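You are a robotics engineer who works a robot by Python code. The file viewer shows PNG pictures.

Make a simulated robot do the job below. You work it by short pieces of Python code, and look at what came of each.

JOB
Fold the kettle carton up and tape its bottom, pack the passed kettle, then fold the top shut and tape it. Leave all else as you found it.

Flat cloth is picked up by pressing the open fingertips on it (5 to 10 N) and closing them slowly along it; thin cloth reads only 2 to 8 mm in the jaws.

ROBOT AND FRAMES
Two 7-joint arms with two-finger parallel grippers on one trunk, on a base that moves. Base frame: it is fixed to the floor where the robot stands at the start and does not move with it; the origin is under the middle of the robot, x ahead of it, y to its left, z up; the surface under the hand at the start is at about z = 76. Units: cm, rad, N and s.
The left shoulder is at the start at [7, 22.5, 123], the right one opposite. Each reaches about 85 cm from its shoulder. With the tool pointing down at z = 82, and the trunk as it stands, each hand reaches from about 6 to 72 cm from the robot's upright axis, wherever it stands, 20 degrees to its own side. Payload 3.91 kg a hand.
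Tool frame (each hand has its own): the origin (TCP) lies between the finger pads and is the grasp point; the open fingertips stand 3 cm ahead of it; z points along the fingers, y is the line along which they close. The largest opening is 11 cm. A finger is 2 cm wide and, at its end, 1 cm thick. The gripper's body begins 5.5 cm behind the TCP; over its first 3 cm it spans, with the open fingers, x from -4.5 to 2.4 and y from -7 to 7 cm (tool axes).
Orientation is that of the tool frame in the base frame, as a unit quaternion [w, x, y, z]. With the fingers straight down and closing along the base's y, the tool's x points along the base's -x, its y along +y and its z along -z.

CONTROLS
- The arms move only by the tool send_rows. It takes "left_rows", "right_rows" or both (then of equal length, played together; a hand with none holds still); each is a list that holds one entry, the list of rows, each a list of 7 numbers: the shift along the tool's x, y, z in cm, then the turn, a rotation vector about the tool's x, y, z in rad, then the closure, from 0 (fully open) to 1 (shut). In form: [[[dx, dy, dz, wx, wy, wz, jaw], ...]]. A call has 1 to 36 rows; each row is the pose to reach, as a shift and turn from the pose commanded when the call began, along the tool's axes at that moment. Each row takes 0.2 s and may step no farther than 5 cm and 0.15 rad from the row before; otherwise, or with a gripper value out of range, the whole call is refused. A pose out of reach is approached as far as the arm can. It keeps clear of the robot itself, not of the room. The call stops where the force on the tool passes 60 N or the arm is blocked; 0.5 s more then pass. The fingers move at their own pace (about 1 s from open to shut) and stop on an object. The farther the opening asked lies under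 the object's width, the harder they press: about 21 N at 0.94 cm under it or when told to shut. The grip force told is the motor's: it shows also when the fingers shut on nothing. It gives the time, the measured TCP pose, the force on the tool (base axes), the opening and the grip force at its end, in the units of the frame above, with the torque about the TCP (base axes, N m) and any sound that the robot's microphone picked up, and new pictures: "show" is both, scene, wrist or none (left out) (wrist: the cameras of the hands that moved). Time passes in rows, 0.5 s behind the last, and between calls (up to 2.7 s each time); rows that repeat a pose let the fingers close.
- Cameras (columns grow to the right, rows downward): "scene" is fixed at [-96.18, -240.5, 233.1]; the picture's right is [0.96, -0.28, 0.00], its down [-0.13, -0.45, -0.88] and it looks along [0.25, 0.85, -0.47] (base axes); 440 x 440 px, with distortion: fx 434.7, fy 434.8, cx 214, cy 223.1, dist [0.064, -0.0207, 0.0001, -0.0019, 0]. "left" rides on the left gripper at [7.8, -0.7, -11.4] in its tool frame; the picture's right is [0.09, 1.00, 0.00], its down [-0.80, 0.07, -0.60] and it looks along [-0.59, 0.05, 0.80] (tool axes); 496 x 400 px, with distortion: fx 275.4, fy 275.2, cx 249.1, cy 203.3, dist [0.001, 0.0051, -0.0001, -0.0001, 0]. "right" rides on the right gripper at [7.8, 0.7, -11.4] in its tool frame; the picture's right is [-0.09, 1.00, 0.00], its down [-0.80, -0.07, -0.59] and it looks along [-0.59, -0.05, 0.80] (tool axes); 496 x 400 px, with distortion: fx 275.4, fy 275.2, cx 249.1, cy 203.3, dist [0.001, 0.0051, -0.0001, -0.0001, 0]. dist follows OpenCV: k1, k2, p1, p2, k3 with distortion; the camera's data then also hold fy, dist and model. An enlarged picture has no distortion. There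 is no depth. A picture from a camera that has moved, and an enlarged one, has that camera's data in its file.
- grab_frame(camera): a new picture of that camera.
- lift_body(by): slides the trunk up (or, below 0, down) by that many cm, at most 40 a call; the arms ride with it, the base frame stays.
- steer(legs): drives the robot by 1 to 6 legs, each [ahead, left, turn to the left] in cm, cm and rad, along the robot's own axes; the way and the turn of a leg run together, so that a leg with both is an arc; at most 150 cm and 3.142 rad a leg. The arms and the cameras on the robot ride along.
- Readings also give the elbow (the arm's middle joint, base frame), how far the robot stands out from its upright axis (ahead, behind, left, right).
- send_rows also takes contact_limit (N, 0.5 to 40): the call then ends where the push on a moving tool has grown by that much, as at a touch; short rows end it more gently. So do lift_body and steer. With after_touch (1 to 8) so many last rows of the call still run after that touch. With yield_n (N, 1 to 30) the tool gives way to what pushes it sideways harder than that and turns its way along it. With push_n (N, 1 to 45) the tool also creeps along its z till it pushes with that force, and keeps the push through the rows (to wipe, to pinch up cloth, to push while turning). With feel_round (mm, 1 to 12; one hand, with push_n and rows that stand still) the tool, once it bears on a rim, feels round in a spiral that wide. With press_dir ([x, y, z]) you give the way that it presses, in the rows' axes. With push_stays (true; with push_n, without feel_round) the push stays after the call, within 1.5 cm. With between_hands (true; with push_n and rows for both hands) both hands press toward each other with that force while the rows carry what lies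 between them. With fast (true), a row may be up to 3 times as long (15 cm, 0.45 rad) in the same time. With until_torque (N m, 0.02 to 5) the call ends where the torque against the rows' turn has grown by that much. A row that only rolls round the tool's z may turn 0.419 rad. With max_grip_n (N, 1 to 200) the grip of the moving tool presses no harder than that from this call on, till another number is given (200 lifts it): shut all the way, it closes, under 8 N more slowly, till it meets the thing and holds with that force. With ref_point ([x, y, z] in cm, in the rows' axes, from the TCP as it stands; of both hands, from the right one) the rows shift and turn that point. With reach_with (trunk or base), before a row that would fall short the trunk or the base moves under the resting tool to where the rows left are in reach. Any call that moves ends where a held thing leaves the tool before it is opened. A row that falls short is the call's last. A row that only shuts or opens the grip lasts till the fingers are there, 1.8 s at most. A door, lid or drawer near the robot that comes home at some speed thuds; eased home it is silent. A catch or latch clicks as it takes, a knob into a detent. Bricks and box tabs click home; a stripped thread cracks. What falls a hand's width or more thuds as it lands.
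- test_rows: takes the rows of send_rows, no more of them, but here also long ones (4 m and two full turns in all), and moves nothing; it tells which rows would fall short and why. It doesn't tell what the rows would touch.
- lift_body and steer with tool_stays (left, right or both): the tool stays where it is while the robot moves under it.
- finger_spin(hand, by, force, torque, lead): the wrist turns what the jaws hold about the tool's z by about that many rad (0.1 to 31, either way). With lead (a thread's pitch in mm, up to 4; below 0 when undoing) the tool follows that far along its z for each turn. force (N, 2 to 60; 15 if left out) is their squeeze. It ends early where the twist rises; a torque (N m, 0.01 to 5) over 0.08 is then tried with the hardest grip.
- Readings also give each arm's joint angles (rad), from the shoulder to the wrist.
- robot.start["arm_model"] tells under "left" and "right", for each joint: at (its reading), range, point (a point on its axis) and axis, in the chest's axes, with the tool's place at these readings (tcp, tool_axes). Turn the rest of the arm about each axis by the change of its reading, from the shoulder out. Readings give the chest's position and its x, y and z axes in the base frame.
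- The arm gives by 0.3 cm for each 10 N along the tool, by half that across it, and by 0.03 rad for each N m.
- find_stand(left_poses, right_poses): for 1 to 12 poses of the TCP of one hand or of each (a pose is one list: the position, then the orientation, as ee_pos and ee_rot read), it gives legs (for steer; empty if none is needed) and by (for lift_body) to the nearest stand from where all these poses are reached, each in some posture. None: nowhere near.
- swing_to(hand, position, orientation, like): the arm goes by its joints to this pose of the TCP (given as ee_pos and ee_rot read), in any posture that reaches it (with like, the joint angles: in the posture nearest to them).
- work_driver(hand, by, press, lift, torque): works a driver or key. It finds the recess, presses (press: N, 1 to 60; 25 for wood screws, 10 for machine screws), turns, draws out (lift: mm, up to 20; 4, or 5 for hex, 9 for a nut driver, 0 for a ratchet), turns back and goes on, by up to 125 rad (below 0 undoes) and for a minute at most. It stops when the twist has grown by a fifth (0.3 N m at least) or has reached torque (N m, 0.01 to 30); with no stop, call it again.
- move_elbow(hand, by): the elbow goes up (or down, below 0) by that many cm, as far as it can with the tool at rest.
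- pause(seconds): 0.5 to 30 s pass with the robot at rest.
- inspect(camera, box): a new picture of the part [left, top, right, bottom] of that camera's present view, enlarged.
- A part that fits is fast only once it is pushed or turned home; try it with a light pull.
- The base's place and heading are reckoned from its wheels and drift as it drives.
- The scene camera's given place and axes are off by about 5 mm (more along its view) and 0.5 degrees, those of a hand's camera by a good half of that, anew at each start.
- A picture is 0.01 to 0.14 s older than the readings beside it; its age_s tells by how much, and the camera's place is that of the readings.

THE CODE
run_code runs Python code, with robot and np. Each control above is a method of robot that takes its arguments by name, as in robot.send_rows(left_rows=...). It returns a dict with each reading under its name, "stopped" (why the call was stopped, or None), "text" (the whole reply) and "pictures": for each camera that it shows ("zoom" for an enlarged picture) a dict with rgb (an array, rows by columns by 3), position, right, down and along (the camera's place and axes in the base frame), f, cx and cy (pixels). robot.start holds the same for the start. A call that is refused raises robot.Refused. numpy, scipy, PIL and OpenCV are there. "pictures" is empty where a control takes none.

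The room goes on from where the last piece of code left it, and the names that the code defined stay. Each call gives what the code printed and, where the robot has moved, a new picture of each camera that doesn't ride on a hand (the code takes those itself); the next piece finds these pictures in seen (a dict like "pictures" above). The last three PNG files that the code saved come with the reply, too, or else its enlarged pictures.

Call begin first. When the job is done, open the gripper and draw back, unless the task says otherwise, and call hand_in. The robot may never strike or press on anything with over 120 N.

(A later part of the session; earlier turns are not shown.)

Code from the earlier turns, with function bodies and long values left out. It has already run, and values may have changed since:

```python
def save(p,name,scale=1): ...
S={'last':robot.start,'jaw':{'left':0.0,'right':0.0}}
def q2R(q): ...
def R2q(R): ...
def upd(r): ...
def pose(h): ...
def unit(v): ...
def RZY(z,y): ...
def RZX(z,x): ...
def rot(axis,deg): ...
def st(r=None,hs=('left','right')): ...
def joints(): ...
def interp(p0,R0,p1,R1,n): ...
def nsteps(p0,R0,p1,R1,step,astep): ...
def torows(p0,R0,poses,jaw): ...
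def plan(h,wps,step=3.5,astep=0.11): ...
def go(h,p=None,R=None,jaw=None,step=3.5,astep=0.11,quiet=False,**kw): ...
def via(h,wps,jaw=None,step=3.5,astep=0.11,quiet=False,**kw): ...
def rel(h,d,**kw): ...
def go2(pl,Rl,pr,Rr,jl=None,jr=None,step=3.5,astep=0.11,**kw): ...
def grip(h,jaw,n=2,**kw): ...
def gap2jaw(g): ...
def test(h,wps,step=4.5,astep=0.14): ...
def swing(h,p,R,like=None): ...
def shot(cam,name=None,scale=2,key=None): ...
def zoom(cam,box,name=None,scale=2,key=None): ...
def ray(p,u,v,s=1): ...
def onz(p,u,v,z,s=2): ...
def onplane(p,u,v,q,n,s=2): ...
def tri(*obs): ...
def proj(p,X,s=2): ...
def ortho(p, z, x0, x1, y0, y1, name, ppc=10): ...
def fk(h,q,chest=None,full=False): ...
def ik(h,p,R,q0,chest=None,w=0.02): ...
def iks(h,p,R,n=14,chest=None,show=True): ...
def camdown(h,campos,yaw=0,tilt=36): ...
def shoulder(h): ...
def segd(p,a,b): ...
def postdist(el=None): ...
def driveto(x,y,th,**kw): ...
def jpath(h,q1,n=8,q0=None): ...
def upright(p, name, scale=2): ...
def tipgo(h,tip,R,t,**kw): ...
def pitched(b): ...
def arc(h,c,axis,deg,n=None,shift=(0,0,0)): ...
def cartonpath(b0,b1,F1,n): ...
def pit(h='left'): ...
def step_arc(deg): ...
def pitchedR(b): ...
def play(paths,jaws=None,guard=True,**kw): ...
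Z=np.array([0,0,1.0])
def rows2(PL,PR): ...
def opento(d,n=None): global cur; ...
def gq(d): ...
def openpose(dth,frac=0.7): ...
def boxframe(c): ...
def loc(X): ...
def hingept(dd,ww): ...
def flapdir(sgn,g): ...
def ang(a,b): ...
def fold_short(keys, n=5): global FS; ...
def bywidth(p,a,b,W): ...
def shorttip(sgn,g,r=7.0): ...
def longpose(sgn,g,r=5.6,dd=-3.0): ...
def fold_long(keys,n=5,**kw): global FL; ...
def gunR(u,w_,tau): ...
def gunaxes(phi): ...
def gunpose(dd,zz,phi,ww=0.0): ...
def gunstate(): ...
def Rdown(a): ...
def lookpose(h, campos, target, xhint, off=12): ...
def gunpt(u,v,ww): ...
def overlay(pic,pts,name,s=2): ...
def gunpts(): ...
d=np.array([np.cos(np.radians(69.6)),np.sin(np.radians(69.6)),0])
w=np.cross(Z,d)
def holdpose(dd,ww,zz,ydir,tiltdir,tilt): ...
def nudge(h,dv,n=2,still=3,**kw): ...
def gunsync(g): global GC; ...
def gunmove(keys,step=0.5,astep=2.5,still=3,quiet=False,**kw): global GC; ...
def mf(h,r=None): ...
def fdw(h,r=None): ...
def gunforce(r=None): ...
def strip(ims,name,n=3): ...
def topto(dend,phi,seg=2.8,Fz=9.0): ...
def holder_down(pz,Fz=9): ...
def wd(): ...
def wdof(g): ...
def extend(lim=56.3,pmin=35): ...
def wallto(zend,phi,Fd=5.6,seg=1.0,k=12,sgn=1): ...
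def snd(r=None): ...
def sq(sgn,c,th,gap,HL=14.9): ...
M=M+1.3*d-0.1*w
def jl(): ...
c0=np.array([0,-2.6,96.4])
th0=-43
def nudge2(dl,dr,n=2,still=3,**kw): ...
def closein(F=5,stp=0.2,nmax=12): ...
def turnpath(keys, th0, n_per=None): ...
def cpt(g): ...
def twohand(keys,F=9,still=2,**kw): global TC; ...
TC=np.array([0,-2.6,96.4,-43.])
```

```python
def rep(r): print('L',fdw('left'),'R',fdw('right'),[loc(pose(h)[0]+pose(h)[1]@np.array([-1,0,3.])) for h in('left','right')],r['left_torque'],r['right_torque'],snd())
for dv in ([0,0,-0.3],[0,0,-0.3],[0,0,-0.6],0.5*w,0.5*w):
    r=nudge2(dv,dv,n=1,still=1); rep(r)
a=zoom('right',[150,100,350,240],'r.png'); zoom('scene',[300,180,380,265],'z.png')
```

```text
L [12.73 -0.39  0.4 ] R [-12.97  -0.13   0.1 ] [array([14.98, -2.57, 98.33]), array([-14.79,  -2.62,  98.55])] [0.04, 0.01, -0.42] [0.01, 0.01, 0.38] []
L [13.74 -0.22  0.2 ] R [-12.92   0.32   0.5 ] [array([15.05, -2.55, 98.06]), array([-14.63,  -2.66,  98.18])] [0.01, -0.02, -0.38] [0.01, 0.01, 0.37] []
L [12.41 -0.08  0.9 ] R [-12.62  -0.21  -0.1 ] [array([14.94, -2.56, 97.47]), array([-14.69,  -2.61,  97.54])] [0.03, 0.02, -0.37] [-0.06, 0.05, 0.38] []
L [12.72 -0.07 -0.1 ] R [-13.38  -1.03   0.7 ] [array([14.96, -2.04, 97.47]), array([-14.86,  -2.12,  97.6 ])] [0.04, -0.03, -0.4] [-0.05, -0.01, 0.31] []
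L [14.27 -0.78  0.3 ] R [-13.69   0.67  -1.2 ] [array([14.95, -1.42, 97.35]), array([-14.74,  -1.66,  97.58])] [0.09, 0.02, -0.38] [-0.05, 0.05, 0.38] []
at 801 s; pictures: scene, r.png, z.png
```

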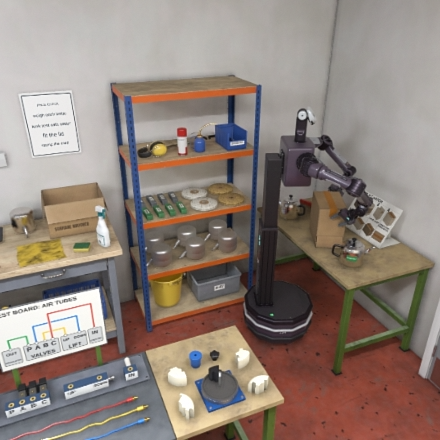

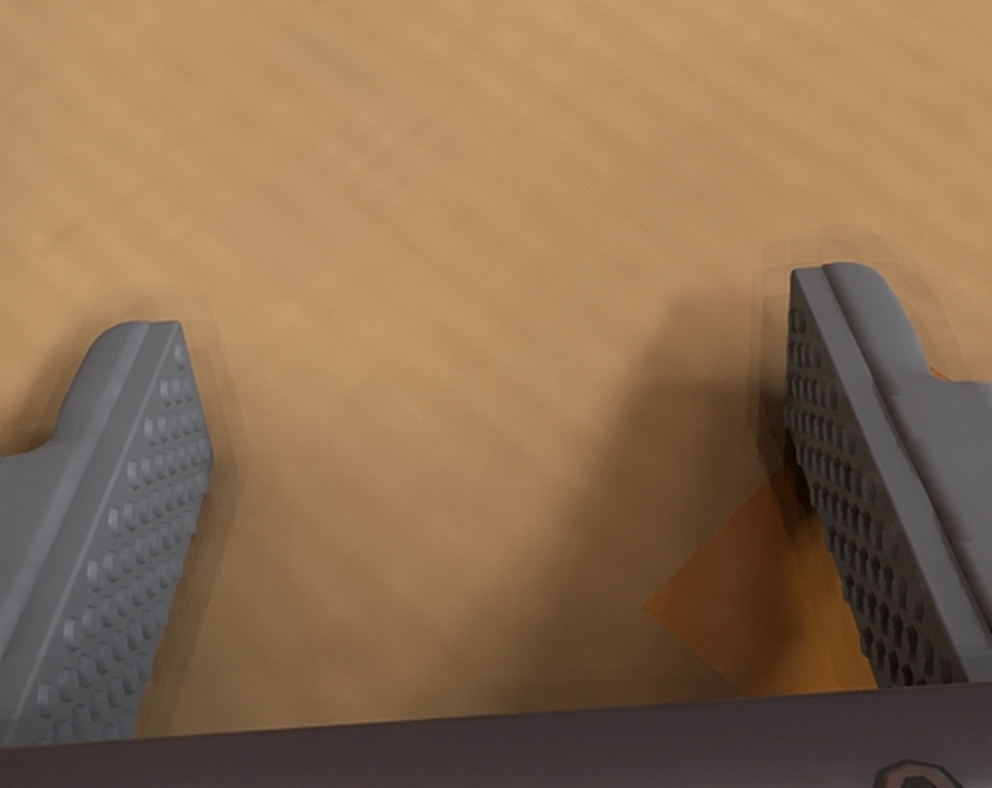

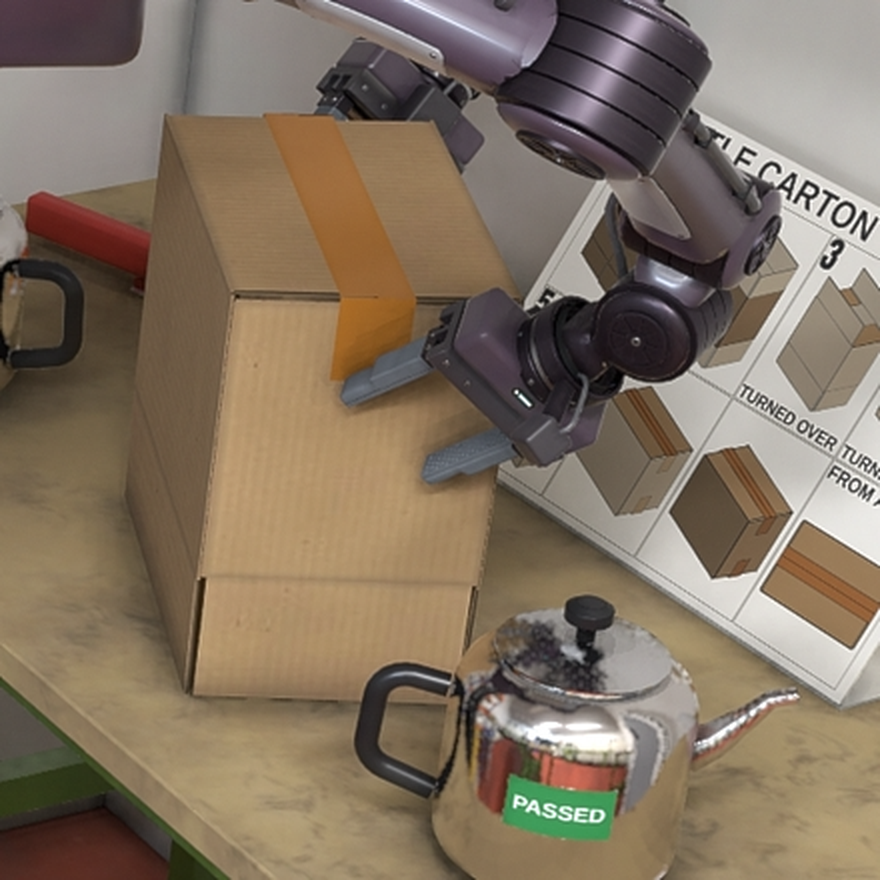

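```python
nudge2(d*1.2,-d*1.2)
c0=np.array([0,0.3,93.5]); th0=-40
go2(*sq(1,c0,th0,0.7),*sq(-1,c0,th0,0.7),jl=gap2jaw(10),jr=gap2jaw(10),step=1.0)
closein(F=7)
for dv in ([0,0,0.3],[0,0,0.3],[0,0,0.3]):
    r=nudge2(dv,dv,n=1,still=1); rep(r)
zoom('scene',[300,180,380,265],'z.png')
```

```text
l p [66.58, 18.97, 95.13] z [-0.7  -0.27 -0.66] y [ 0.72 -0.27 -0.64] F [-0.1, 0.3, -0.4] T [0.0, 0.04, -0.02] gap 9.98 g 0.0
r p [54.26, -14.68, 95.12] z [-0.35  0.66 -0.66] y [-0.71  0.27  0.65] F [-0.2, 0.0, 1.2] T [-0.05, 0.0, 0.02] gap 9.97 g 0.0
   left joints allow a turn about the tool's z of: [3.84, -2.618] | right joints allow a turn about the tool's z of: [2.094, -4.363] | stops so far: 2
0 L [-0.39 -0.28 -0.44] R [ 0.03 -0.12  0.06] tips [np.float64(15.55), np.float64(-15.4)]
1 L [-0.03  0.28 -0.12] R [ 0.08  0.04 -0.32] tips [np.float64(15.07), np.float64(-15.19)]
2 L [ 0.28 -0.28  0.04] R [-0.13  0.13  0.38] tips [np.float64(15.01), np.float64(-14.95)]
3 L [1.96 0.13 0.07] R [-2.13 -0.04  0.23] tips [np.float64(14.81), np.float64(-14.8)]
4 L [ 4.57  0.2  -0.08] R [-4.02  0.34 -0.22] tips [np.float64(14.81), np.float64(-14.83)]
5 L [ 6.47 -0.07 -0.25] R [-5.94 -0.06  0.08] tips [np.float64(14.79), np.float64(-14.84)]
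6 L [7.13 0.09 0.05] R [-7.8   0.15  0.23] tips [np.float64(14.9), np.float64(-14.83)]
L [ 7.54 -0.18 -0.6 ] R [-7.67  0.24  0.2 ] [array([14.91,  0.38, 93.86]), array([-14.77,   0.26,  93.58])] [0.04, -0.02, -0.19] [-0.04, -0.03, 0.22] []
L [ 8.4   0.35 -0.1 ] R [-7.16 -0.53  0.  ] [array([14.9 ,  0.41, 94.04]), array([-14.72,   0.17,  94.21])] [0.03, -0.06, -0.21] [-0.01, 0.01, 0.2] []
L [7.3  0.16 0.  ] R [-7.4  -0.19  0.  ] [array([14.96,  0.38, 94.35]), array([-14.86,   0.2 ,  94.33])] [0.03, -0.03, -0.17] [-0.06, 0.0, 0.19] []
at 813 s; pictures: scene, z.png
```

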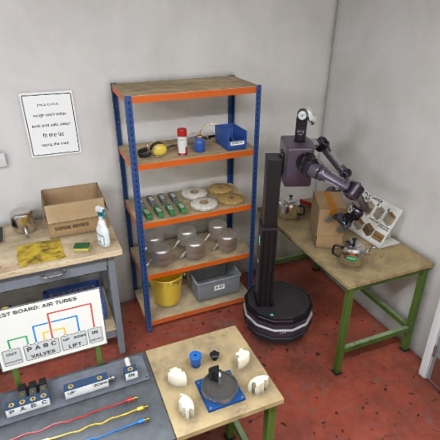

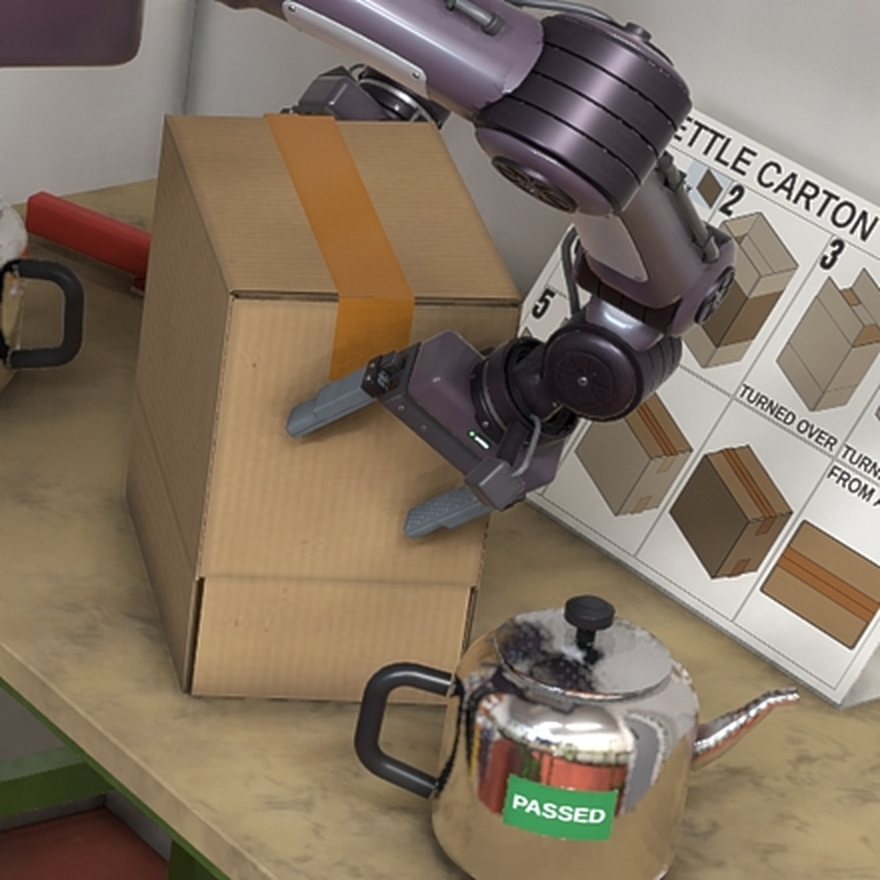

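```python
nudge2(d*1.5,-d*1.5)
c0=np.array([0,0.3,100.5]); th0=0
go2(*sq(1,c0,-10,2.0),*sq(-1,c0,-10,2.0),jl=gap2jaw(8),jr=gap2jaw(8),step=2.0)
AL=np.radians(72)
print(robot.test_rows(**rows2([sq(1,c0,th0,0.7)],[sq(-1,c0,th0,0.7)]))['text'])
go2(*sq(1,c0,th0,0.7),*sq(-1,c0,th0,0.7),step=2.0); jl()
closein(F=7)
for dv in ([0,0,0.3],[0,0,0.3],[0,0,0.3]):
    r=nudge2(dv,dv,n=1,still=1); rep(r)
zoom('scene',[300,180,380,265],'z.png')
```

```text
l p [65.93, 20.65, 102.5] z [-0.31 -0.42 -0.85] y [ 0.92 -0.34 -0.17] F [-1.3, -0.4, -0.1] T [-0.01, -0.01, 0.02] gap 8.0 g 0.0
r p [52.6, -15.62, 102.41] z [ 0.03  0.52 -0.86] y [-0.92  0.34  0.17] F [-0.2, 0.1, 1.0] T [0.01, 0.02, 0.02] gap 7.94 g 0.1
   left joints allow a turn about the tool's z of: [3.665, -2.443] | right joints allow a turn about the tool's z of: [1.92, -4.014] | stops so far: 2
every row is in reach
l p [65.42, 20.37, 100.46] z [-0.33 -0.89 -0.31] y [ 0.94 -0.35 -0.  ] F [-0.3, 0.7, -0.4] T [0.0, 0.0, -0.01] gap 8.0 g 0.0
r p [52.59, -14.94, 100.55] z [ 0.33  0.89 -0.31] y [-0.94  0.35 -0.  ] F [0.4, -0.9, 0.5] T [-0.04, 0.01, -0.01] gap 7.94 g 0.0
   left joints allow a turn about the tool's z of: [3.665, -3.316] | right joints allow a turn about the tool's z of: [2.443, -3.665] | stops so far: 2
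[ 1.14  1.25 -2.07  1.56 -0.28  1.09  0.4 ] [54.95, 49.09, 136.22] post 28 []
0 L [-0.34 -0.09 -0.26] R [ 0.13 -0.32  0.53] tips [np.float64(15.44), np.float64(-15.19)]
1 L [-0.05 -0.19 -0.08] R [ 0.09  0.39 -0.09] tips [np.float64(15.19), np.float64(-15.11)]
2 L [ 0.   -0.3  -0.26] R [-0.08  0.5   0.02] tips [np.float64(14.99), np.float64(-15.02)]
3 L [ 2.5   0.25 -0.48] R [-2.57  0.   -0.46] tips [np.float64(14.94), np.float64(-14.85)]
4 L [ 3.38  0.08 -0.28] R [-2.88 -0.11 -1.32] tips [np.float64(14.94), np.float64(-14.84)]
5 L [ 6.17  0.16 -0.18] R [-5.68  0.2  -0.21] tips [np.float64(14.95), np.float64(-14.83)]
6 L [ 7.52 -0.11  0.03] R [-7.39  0.46  0.32] tips [np.float64(14.96), np.float64(-14.82)]
L [ 8.17  0.69 -1.8 ] R [-7.9   0.58  0.1 ] [array([ 14.9 ,   0.32, 100.57]), array([-14.72,   0.24, 100.73])] [0.01, -0.03, -0.04] [-0.04, -0.01, 0.11] []
L [ 7.08  0.18 -1.2 ] R [-7.13  0.23 -0.3 ] [array([ 14.98,   0.27, 101.02]), array([-14.7 ,   0.31, 101.09])] [0.05, -0.02, -0.15] [-0.05, -0.01, 0.01] []
L [ 7.27  0.25 -1.1 ] R [-6.99 -0.14 -0.9 ] [array([ 14.83,   0.47, 101.14]), array([-14.82,   0.3 , 101.34])] [0.06, -0.03, -0.1] [-0.02, -0.01, 0.08] []
at 830 s; pictures: scene, z.png
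```

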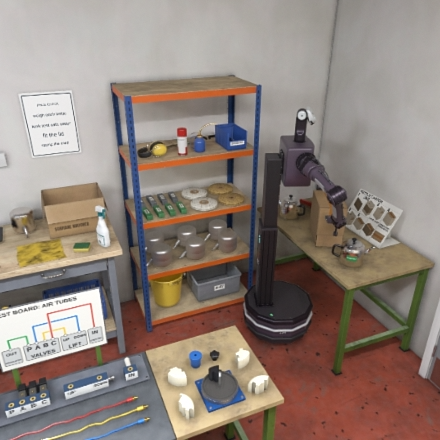

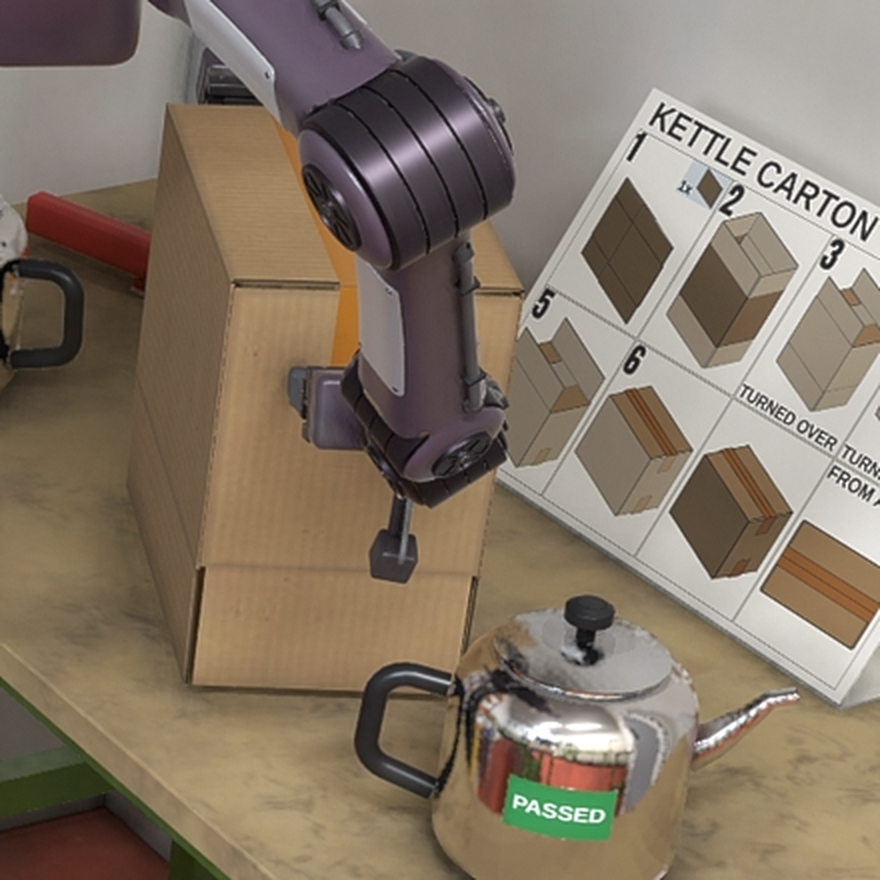

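```python
nudge2([0,0,-0.9],[0,0,-0.9]); nudge2(d*1.2,-d*1.2)
def sq2(sgn,g,gap=0,HL=14.9):
    # g=(dd,ww,z,theta,alpha)
    out=d*sgn; t=np.radians(g[3]); a=np.radians(g[4]); up=Z*np.cos(t)+w*np.sin(t)
    R=RZX(-up*np.cos(a)-out*np.sin(a),out*np.cos(a)-up*np.sin(a)); cc=cpt(g)+out*(HL+gap)
    return (cc-R@np.array([-1,0,3.]) if g[4]<=90 else cc-2*up-R@np.array([1,0,3.])),R
g0=np.array([0,0.3,95.4,0,64])
go2(*sq2(1,g0+[0,0,4,0,0],0.7),*sq2(-1,g0+[0,0,4,0,0],0.7),step=2)
r=go2(*sq2(1,g0,0.7),*sq2(-1,g0,0.7),step=1,contact_limit=3)
def path5(keys):
    G=[]; c=np.array(keys[0],float)
    for k in keys[1:]:
        k=np.array(k,float); n=max(1,int(np.ceil(np.linalg.norm((k-c)[:3])/1.2)),int(np.ceil(abs(k[3]-c[3])/5)),int(np.ceil(abs(k[4]-c[4])/3)))
        G+=[c+(k-c)*i/n for i in range(1,n+1)]; c=k
    return G
KF=[g0,(0,0.3,103,0,64),(0,0.3,103,45,72),(0,0.3,103,90,90),(0,0.3,103,135,108),(0,0.3,101,180,116),(0,0,88,180,116)]
G=path5(KF)[::2]; print(len(G))
print(robot.test_rows(**rows2([sq2(1,g) for g in G],[sq2(-1,g) for g in G]))['text'])
zoom('scene',[300,180,380,265],'z.png')
```

```text
l p [65.48, 20.05, 99.97] z [-0.32 -0.84 -0.44] y [ 0.94 -0.35  0.  ] F [0.8, -0.7, 0.5] T [0.02, 0.01, -0.02] gap 8.0 g 0.0
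r p [52.49, -14.92, 99.9] z [ 0.31  0.84 -0.44] y [-0.94  0.35  0.  ] F [-0.3, 1.1, -0.6] T [-0.01, -0.02, 0.04] gap 7.94 g 0.0
   left joints allow a turn about the tool's z of: [3.491, -2.793] | right joints allow a turn about the tool's z of: [2.443, -3.665] | stops so far: 2
l p [65.62, 20.16, 95.66] z [-0.31 -0.84 -0.44] y [ 0.94 -0.35  0.  ] F [-0.7, -1.5, -0.3] T [0.02, 0.01, 0.01] gap 8.0 g 0.1
r p [52.61, -14.76, 95.74] z [ 0.31  0.85 -0.44] y [-0.94  0.34 -0.  ] F [0.0, -0.1, 0.8] T [0.01, 0.0, 0.03] gap 7.94 g 0.0
   left joints allow a turn about the tool's z of: [3.665, -3.142] | right joints allow a turn about the tool's z of: [2.443, -3.665] | stops so far: 2
27
every row is in reach
at 835 s; pictures: scene, z.png
```

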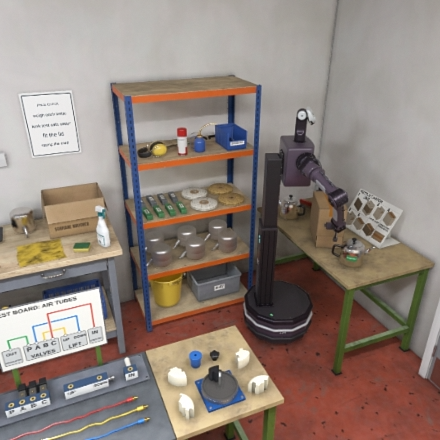

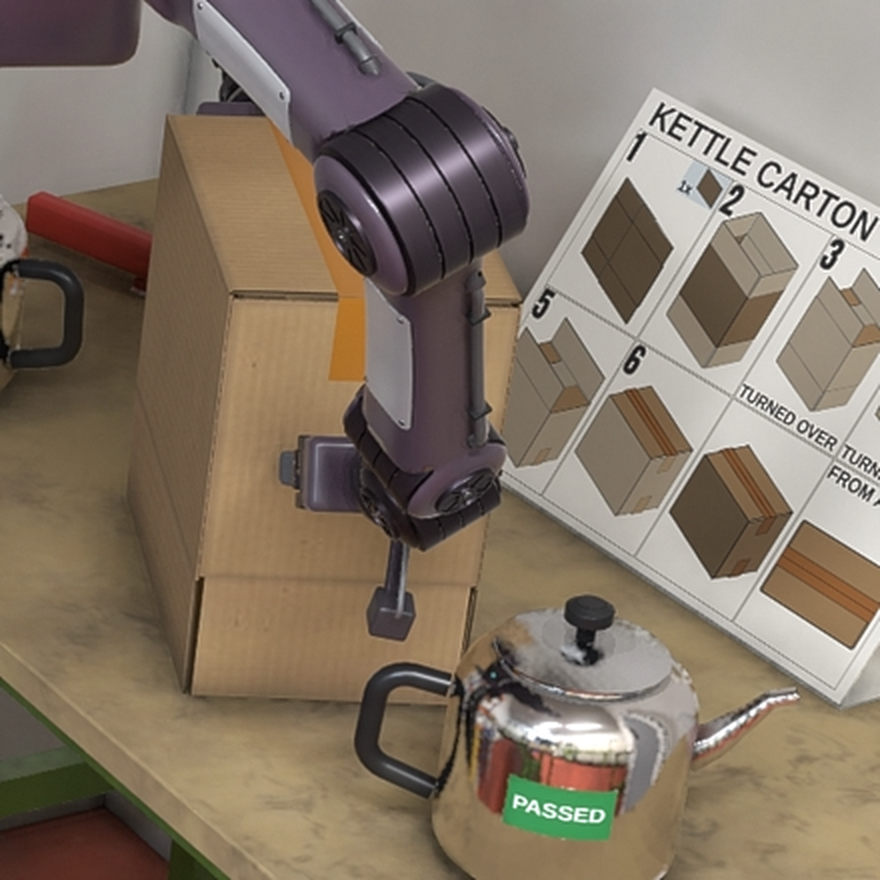

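```python
closein(F=10,nmax=14)
GF=g0.copy()
def flipto(keys,still=2,keep=(8,15)):
    global GF
    G=path5([GF]+list(keys)); G+=[G[-1]]*still
    a={h+'_rows':[torows(*sq2(s,GF),[sq2(s,g) for g in G],S['jaw'][h])] for h,s in(('left',1),('right',-1))}
    r=upd(robot.send_rows(**a)); GF=G[-1].copy()
    print(GF,'L',fdw('left'),'R',fdw('right'),r['stopped'],snd(),'post %.0f'%postdist())
    ok=not r['stopped'] and 'out of reach' not in r['text']
    for k in range(3):
        f=(fdw('left')[0]-fdw('right')[0])/2
        if ok and not keep[0]<f<keep[1]:
            s=np.clip((11-f)/30,-0.15,0.15); nudge2(-d*s,d*s,n=1,still=2); print('   adj',s,fdw('left'),fdw('right'))
    return ok
flipto([g0+[0,0,1.0,0,0]])
if fdw('left')[2]+fdw('right')[2]<-1.3: flipto([(0,0.3,103,0,64)])
zoom('scene',[300,170,380,255],'z.png')
```

```text
0 L [ 0.11 -0.04 -0.12] R [ 0.28 -0.   -0.09] tips [np.float64(15.44), np.float64(-15.25)]
1 L [-0.05 -0.06  0.25] R [-0.23 -0.17 -0.41] tips [np.float64(15.33), np.float64(-15.08)]
2 L [-0.04  0.19  0.02] R [ 0.   -0.01  0.02] tips [np.float64(15.21), np.float64(-14.88)]
3 L [ 1.06 -0.16  0.64] R [-1.66 -0.08  0.62] tips [np.float64(14.9), np.float64(-14.68)]
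4 L [ 3.15  0.54 -0.1 ] R [-2.97 -0.92 -0.28] tips [np.float64(14.9), np.float64(-14.66)]
5 L [ 5.89  0.83 -0.25] R [-5.36 -0.88  0.02] tips [np.float64(14.89), np.float64(-14.67)]
6 L [6.92 0.6  0.02] R [-6.33 -0.16  0.55] tips [np.float64(14.87), np.float64(-14.69)]
7 L [ 7.59  0.18 -0.41] R [-7.82 -0.27  0.96] tips [np.float64(14.85), np.float64(-14.69)]
8 L [ 9.7   0.94 -0.11] R [-9.52 -0.18  1.6 ] tips [np.float64(14.85), np.float64(-14.69)]
9 L [12.06  0.24 -0.26] R [-11.38   0.29   2.25] tips [np.float64(15.04), np.float64(-14.69)]
[ 0.   0.3 96.4  0.  64. ] L [10.56  0.17 -0.38] R [-10.63   0.2   -0.96] None [] post 29
[  0.    0.3 103.    0.   64. ] L [12.77  0.24 -0.63] R [-12.29  -0.21  -0.69] None [] post 28
at 848 s; pictures: scene, z.png
```

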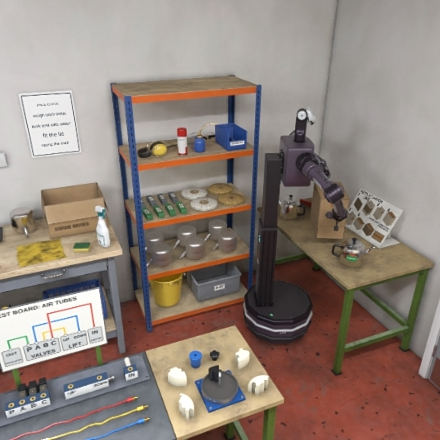

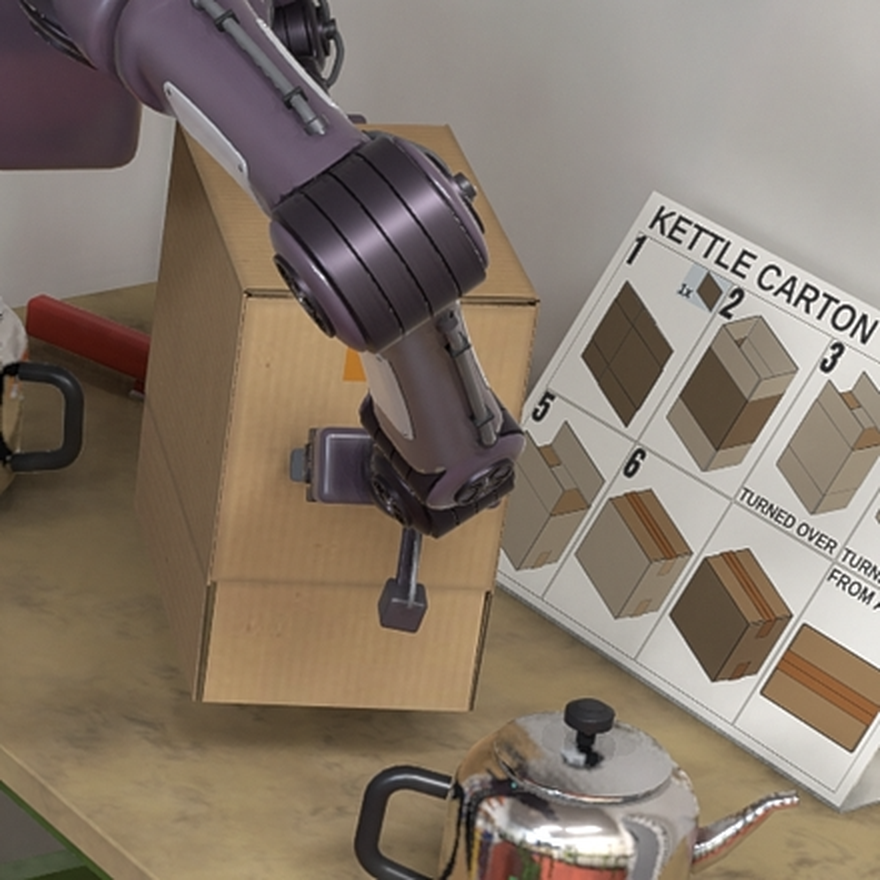

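```python
ok=flipto([(0,0.3,103,0,76)]) and flipto([(0,0.3,103,0,86)]) and flipto([(0,0.3,103,0,92)])
a=zoom('scene',[300,170,380,255],'z0.png')
if ok and fdw('left')[2]+fdw('right')[2]<-0.9:
    for t in (30,60,90):
        if not flipto([(0,0.3,103,t,92)]): break
zoom('scene',[300,170,380,255],'z.png')
```

```text
[  0.    0.3 103.    0.   76. ] L [11.29  0.17 -0.97] R [-11.38  -0.3   -0.85] None [] post 28
[  0.    0.3 103.    0.   86. ] L [10.93  0.05 -1.25] R [-11.36  -0.16  -0.56] None [] post 28
[  0.    0.3 103.    0.   92. ] L [10.82 -0.02 -0.89] R [-11.44   0.12  -0.93] None [] post 28
[  0.    0.3 103.   30.   92. ] L [11.72  0.76 -1.12] R [-11.86  -0.68  -0.79] None [] post 28
[  0.    0.3 103.   60.   92. ] L [11.92  0.45 -1.84] R [-12.01  -0.01  -0.54] None [] post 29
[  0.    0.3 103.   90.   92. ] L [12.7   0.2  -1.21] R [-12.81  -0.37  -0.71] None [] post 29
at 857 s; pictures: scene, z0.png, z.png
```

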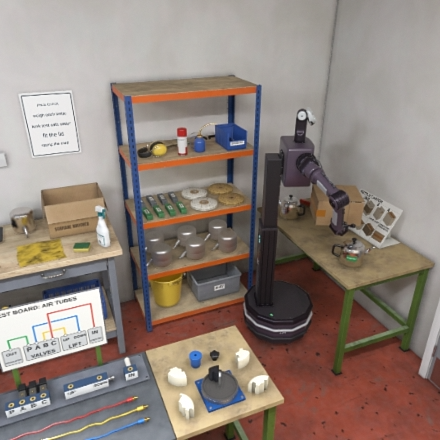

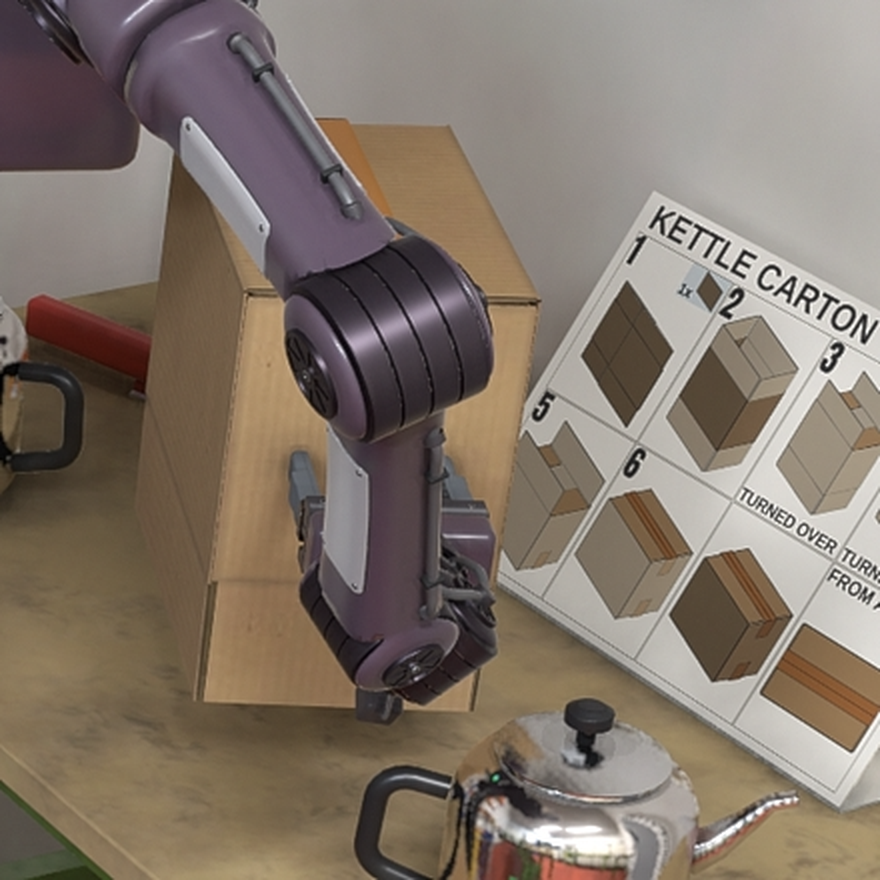

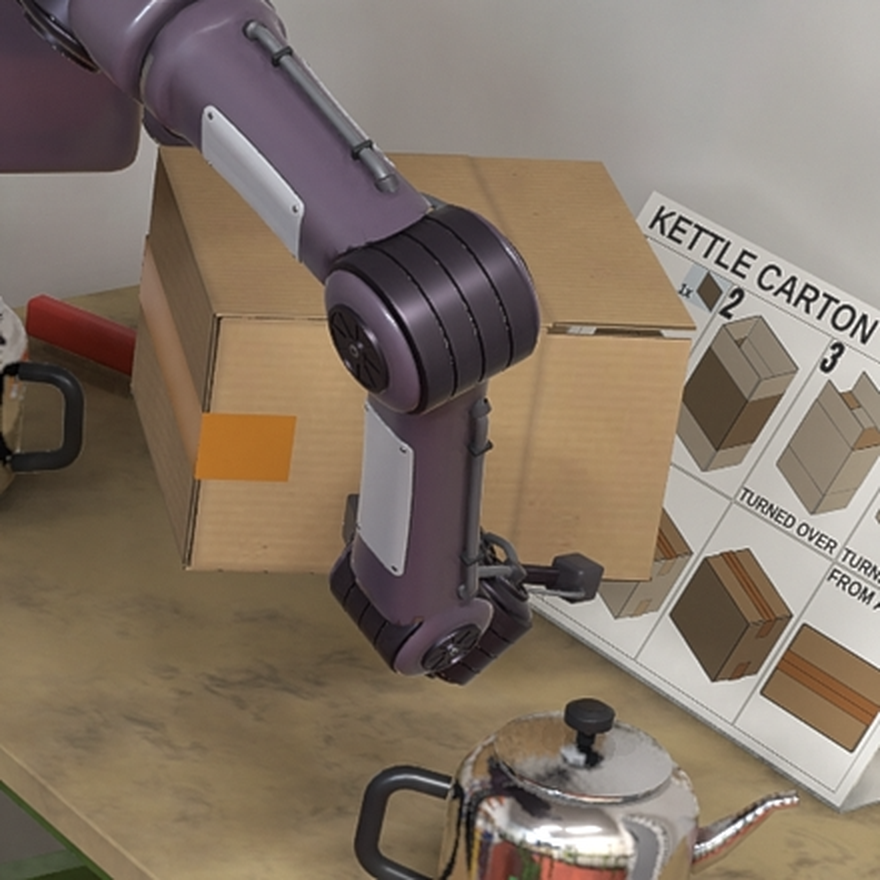

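```python
for g in [(0,0.3,102.5,120,98),(0,0.3,101.5,150,106),(0,0.3,100,180,112),(0,0.3,94,180,115),(0,0.3,90.5,180,116)]:
    if not flipto([g]): break
print(S['last']['left_joint angles'],S['last']['right_joint angles'])
zoom('scene',[300,175,380,260],'z.png'); shot('left','l.png'); shot('right','r.png')
```

```text
[  0.    0.3 102.5 120.   98. ] L [11.63 -0.1  -0.83] R [-11.47   0.2   -0.62] None [] post 30
[  0.    0.3 101.5 150.  106. ] L [12.78  0.21 -1.28] R [-12.35   0.6   -1.05] None [] post 30
[  0.    0.3 100.  180.  112. ] L [13.64  0.29 -1.22] R [-13.25   0.69  -1.01] None [] post 29
[  0.    0.3  94.  180.  115. ] L [13.11  0.3  -1.53] R [-12.9   -0.43  -1.29] None [] post 29
[  0.    0.3  90.5 180.  116. ] L [12.39 -0.1  -1.08] R [-12.48  -0.01  -1.65] None [] post 29
[1.18, 1.073, -2.321, 1.457, 0.019, 0.949, -2.597] [0.946, 1.052, -2.162, 1.759, 0.18, 0.466, -2.515]
at 865 s; pictures: scene, z.png, l.png, r.png
```

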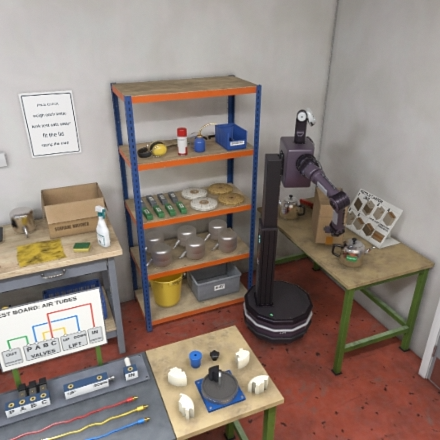

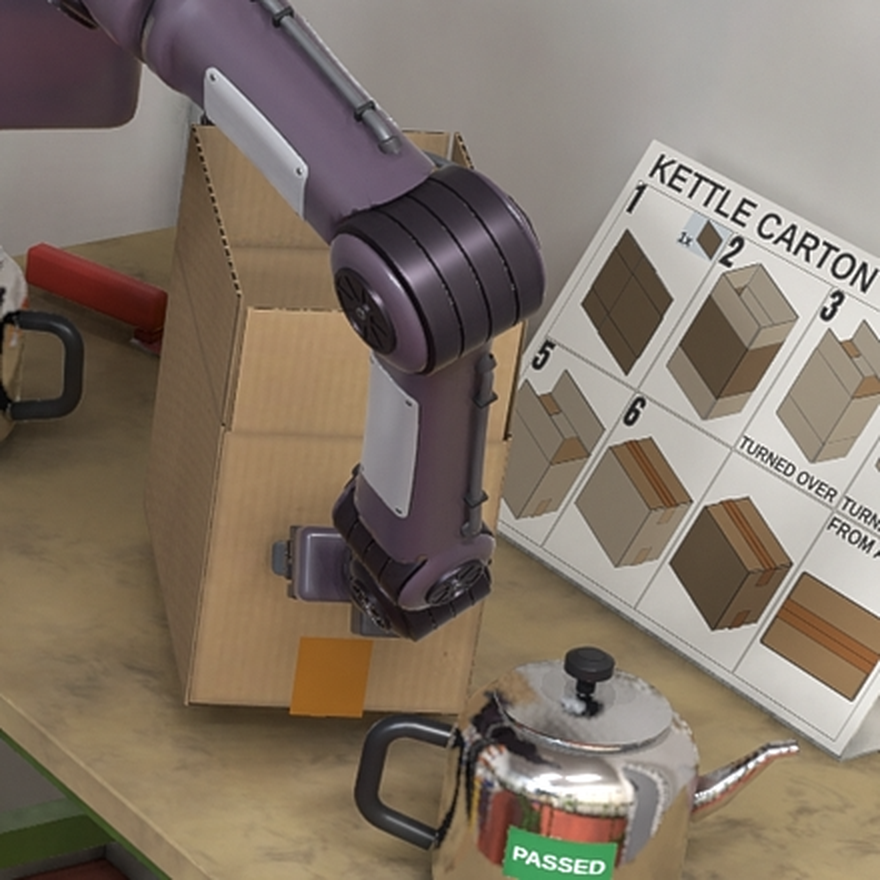

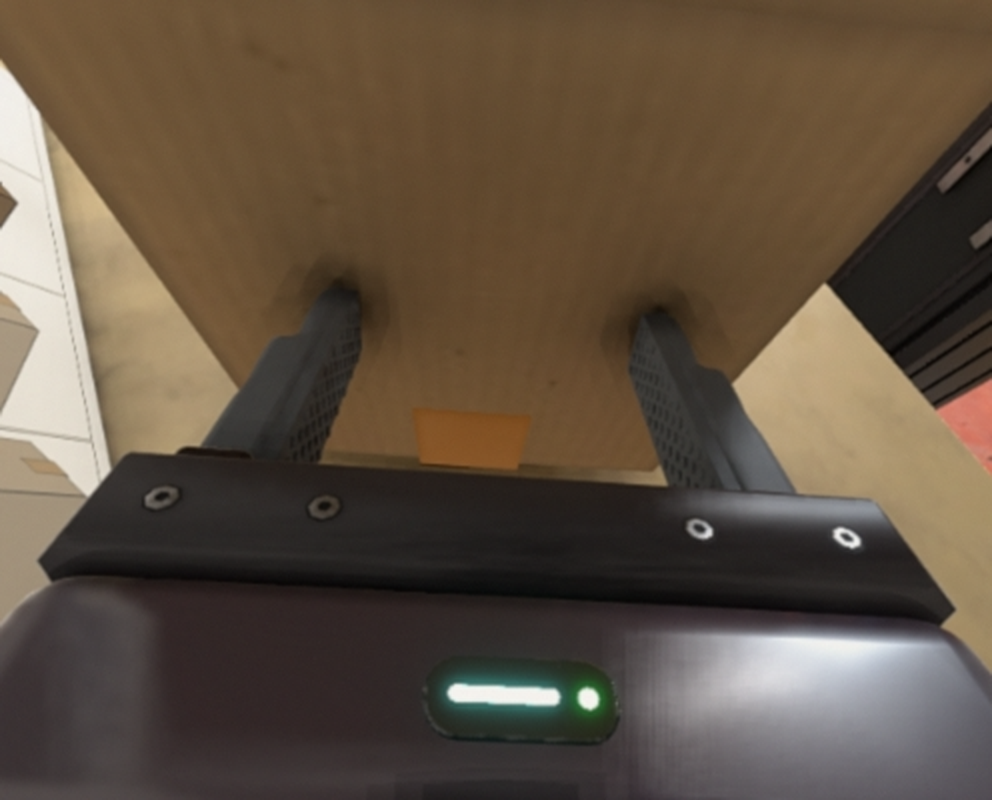

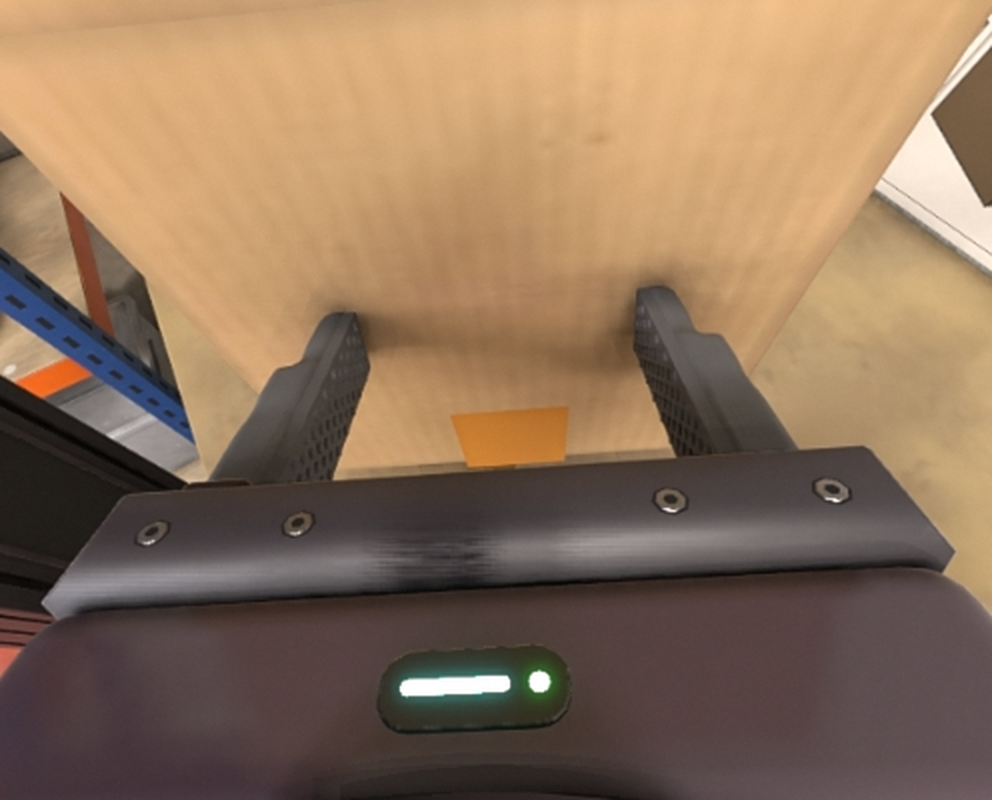

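```python
for z in (88.5,87.8,87.4,87.1,86.8,86.5):
    flipto([(0,0.3,z,180,116)])
    if fdw('left')[2]+fdw('right')[2]>-0.2: break
nudge2(d*0.6,-d*0.6); print(fdw('left'),fdw('right'),snd())
nudge2(d*2+Z*1.5,-d*2+Z*1.5)
go2(*sq2(1,(0,0.3,104,180,116),4),*sq2(-1,(0,0.3,104,180,116),4))
zoom('scene',[300,175,380,260],'z.png')
```

```text
[  0.    0.3  88.5 180.  116. ] L [10.73 -0.11 -1.35] R [-10.8   -0.42  -1.31] None [] post 30
[  0.    0.3  87.8 180.  116. ] L [10.7   0.24 -1.46] R [-11.04   0.15  -0.97] None [] post 30
[  0.    0.3  87.4 180.  116. ] L [10.15 -0.04 -1.16] R [-10.48  -0.26  -0.58] None [] post 30
[  0.    0.3  87.1 180.  116. ] L [11.51  0.7   1.32] R [-10.6    0.81   3.65] None [] post 30
[ 0.53  0.01 -0.03] [-0.75 -0.01 -0.36] []
l p [66.74, 23.35, 106.45] z [-0.31 -0.84 -0.44] y [-0.94  0.35  0.01] F [-0.2, -0.4, -0.2] T [0.03, -0.01, -0.01] gap 8.0 g 0.1
r p [51.22, -18.0, 106.54] z [ 0.32  0.84 -0.44] y [ 0.94 -0.35  0.01] F [0.0, -0.2, 0.2] T [0.03, 0.01, 0.02] gap 7.94 g 0.0
   left joints allow a turn about the tool's z of: [0.175, -5.934] | right joints allow a turn about the tool's z of: [5.411, -0.349] | stops so far: 2
at 873 s; pictures: scene, z.png
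```

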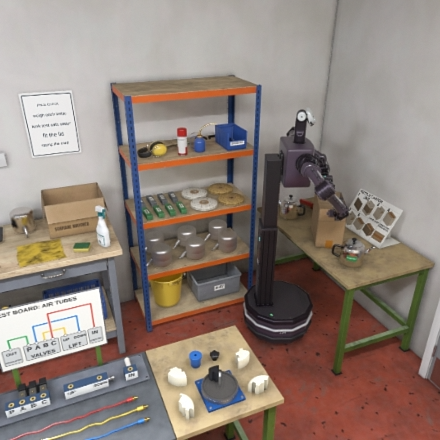

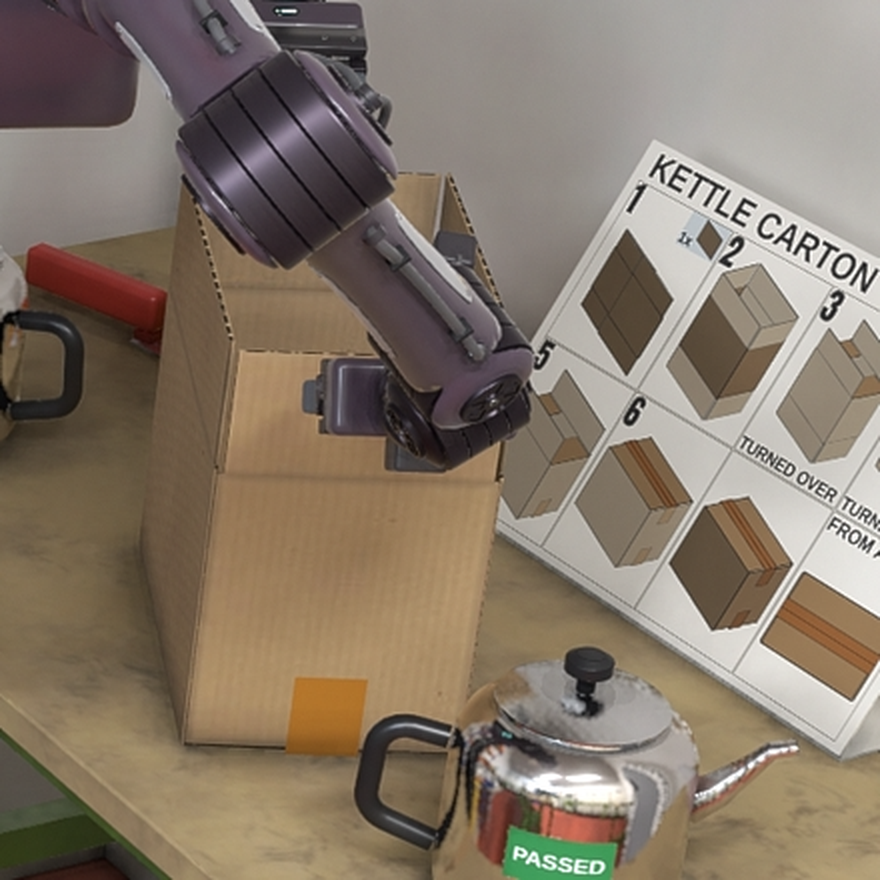

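```python
go2(*sq2(1,(0,0.3,112,180,116),5),*sq2(-1,(0,0.3,112,180,116),5))
for k in range(2):
    (a,A),(b,B)=pose('left'),pose('right')
    go2(None,A@rot([0,0,1],-90),None,B@rot([0,0,1],90),astep=0.14)
go2(*sq2(1,(0,0,119,0,15),-4),*sq2(-1,(0,0,116,0,15),8)); jl()
p=shot('left','l.png',key='l2'); shot('right','r.png',key='r2')
```

```text
l p [67.3, 24.01, 114.49] z [-0.31 -0.84 -0.44] y [-0.94  0.35  0.  ] F [-0.5, 0.4, -0.3] T [-0.05, 0.02, 0.03] gap 8.0 g 0.0
r p [51.12, -19.09, 114.09] z [ 0.31  0.84 -0.44] y [ 0.94 -0.35 -0.01] F [0.8, 1.1, -0.1] T [-0.04, -0.03, -0.01] gap 7.94 g 0.2
   left joints allow a turn about the tool's z of: [0.0, -5.76] | right joints allow a turn about the tool's z of: [5.411, -0.524] | stops so far: 2
l p [67.26, 24.21, 114.37] z [-0.32 -0.84 -0.44] y [-0.15 -0.41  0.9 ] F [0.1, -0.1, -0.3] T [-0.02, -0.01, 0.03] gap 8.0 g 0.1
r p [51.07, -19.1, 114.14] z [ 0.31  0.84 -0.44] y [-0.16 -0.41 -0.9 ] F [-0.2, -0.8, 0.6] T [0.04, -0.02, 0.01] gap 7.94 g 0.0
   left joints allow a turn about the tool's z of: [1.571, -4.189] | right joints allow a turn about the tool's z of: [3.84, -2.094] | stops so far: 2
l p [67.2, 24.11, 114.48] z [-0.32 -0.84 -0.44] y [ 0.94 -0.35 -0.  ] F [0.4, -0.4, -0.2] T [0.03, 0.01, 0.01] gap 8.0 g 0.0
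r p [51.16, -19.12, 114.23] z [ 0.31  0.84 -0.44] y [-0.94  0.35  0.  ] F [-0.6, -0.1, -0.1] T [0.02, 0.0, 0.01] gap 7.94 g 0.1
   left joints allow a turn about the tool's z of: [3.142, -2.618] | right joints allow a turn about the tool's z of: [2.269, -3.665] | stops so far: 2
l p [64.9, 18.05, 118.96] z [-0.19 -0.51 -0.84] y [ 0.94 -0.35 -0.  ] F [0.5, 0.3, 0.2] T [-0.02, 0.01, 0.01] gap 8.0 g 0.1
r p [51.07, -19.94, 116.48] z [ 0.22  0.59 -0.77] y [-0.94  0.35 -0.  ] F [0.6, 1.1, -0.2] T [-0.01, 0.02, 0.02] gap 7.94 g 0.0
   right hand out of reach, approached as far as the arm can: row 1 (row 1: joint 4 at its end (1 is at the shoulder); short by 0.6 cm and 0.105 rad) | left joints allow a turn about the tool's z of: [3.665, -2.269] | right joints allow a turn about the tool's z of: [1.92, -3.84] | stops so far: 2
[ 1.78  1.52 -1.73  2.27 -1.23  0.49  0.74] [49.52, 52.73, 140.85] post 26 ['right hand out of reach, approached as far as the arm can: row 1 (row 1: joint 4 at its end (1 is at the shoulder); short by 0.6 cm and 0.105 rad)']
at 884 s; pictures: scene, l.png, r.png
```

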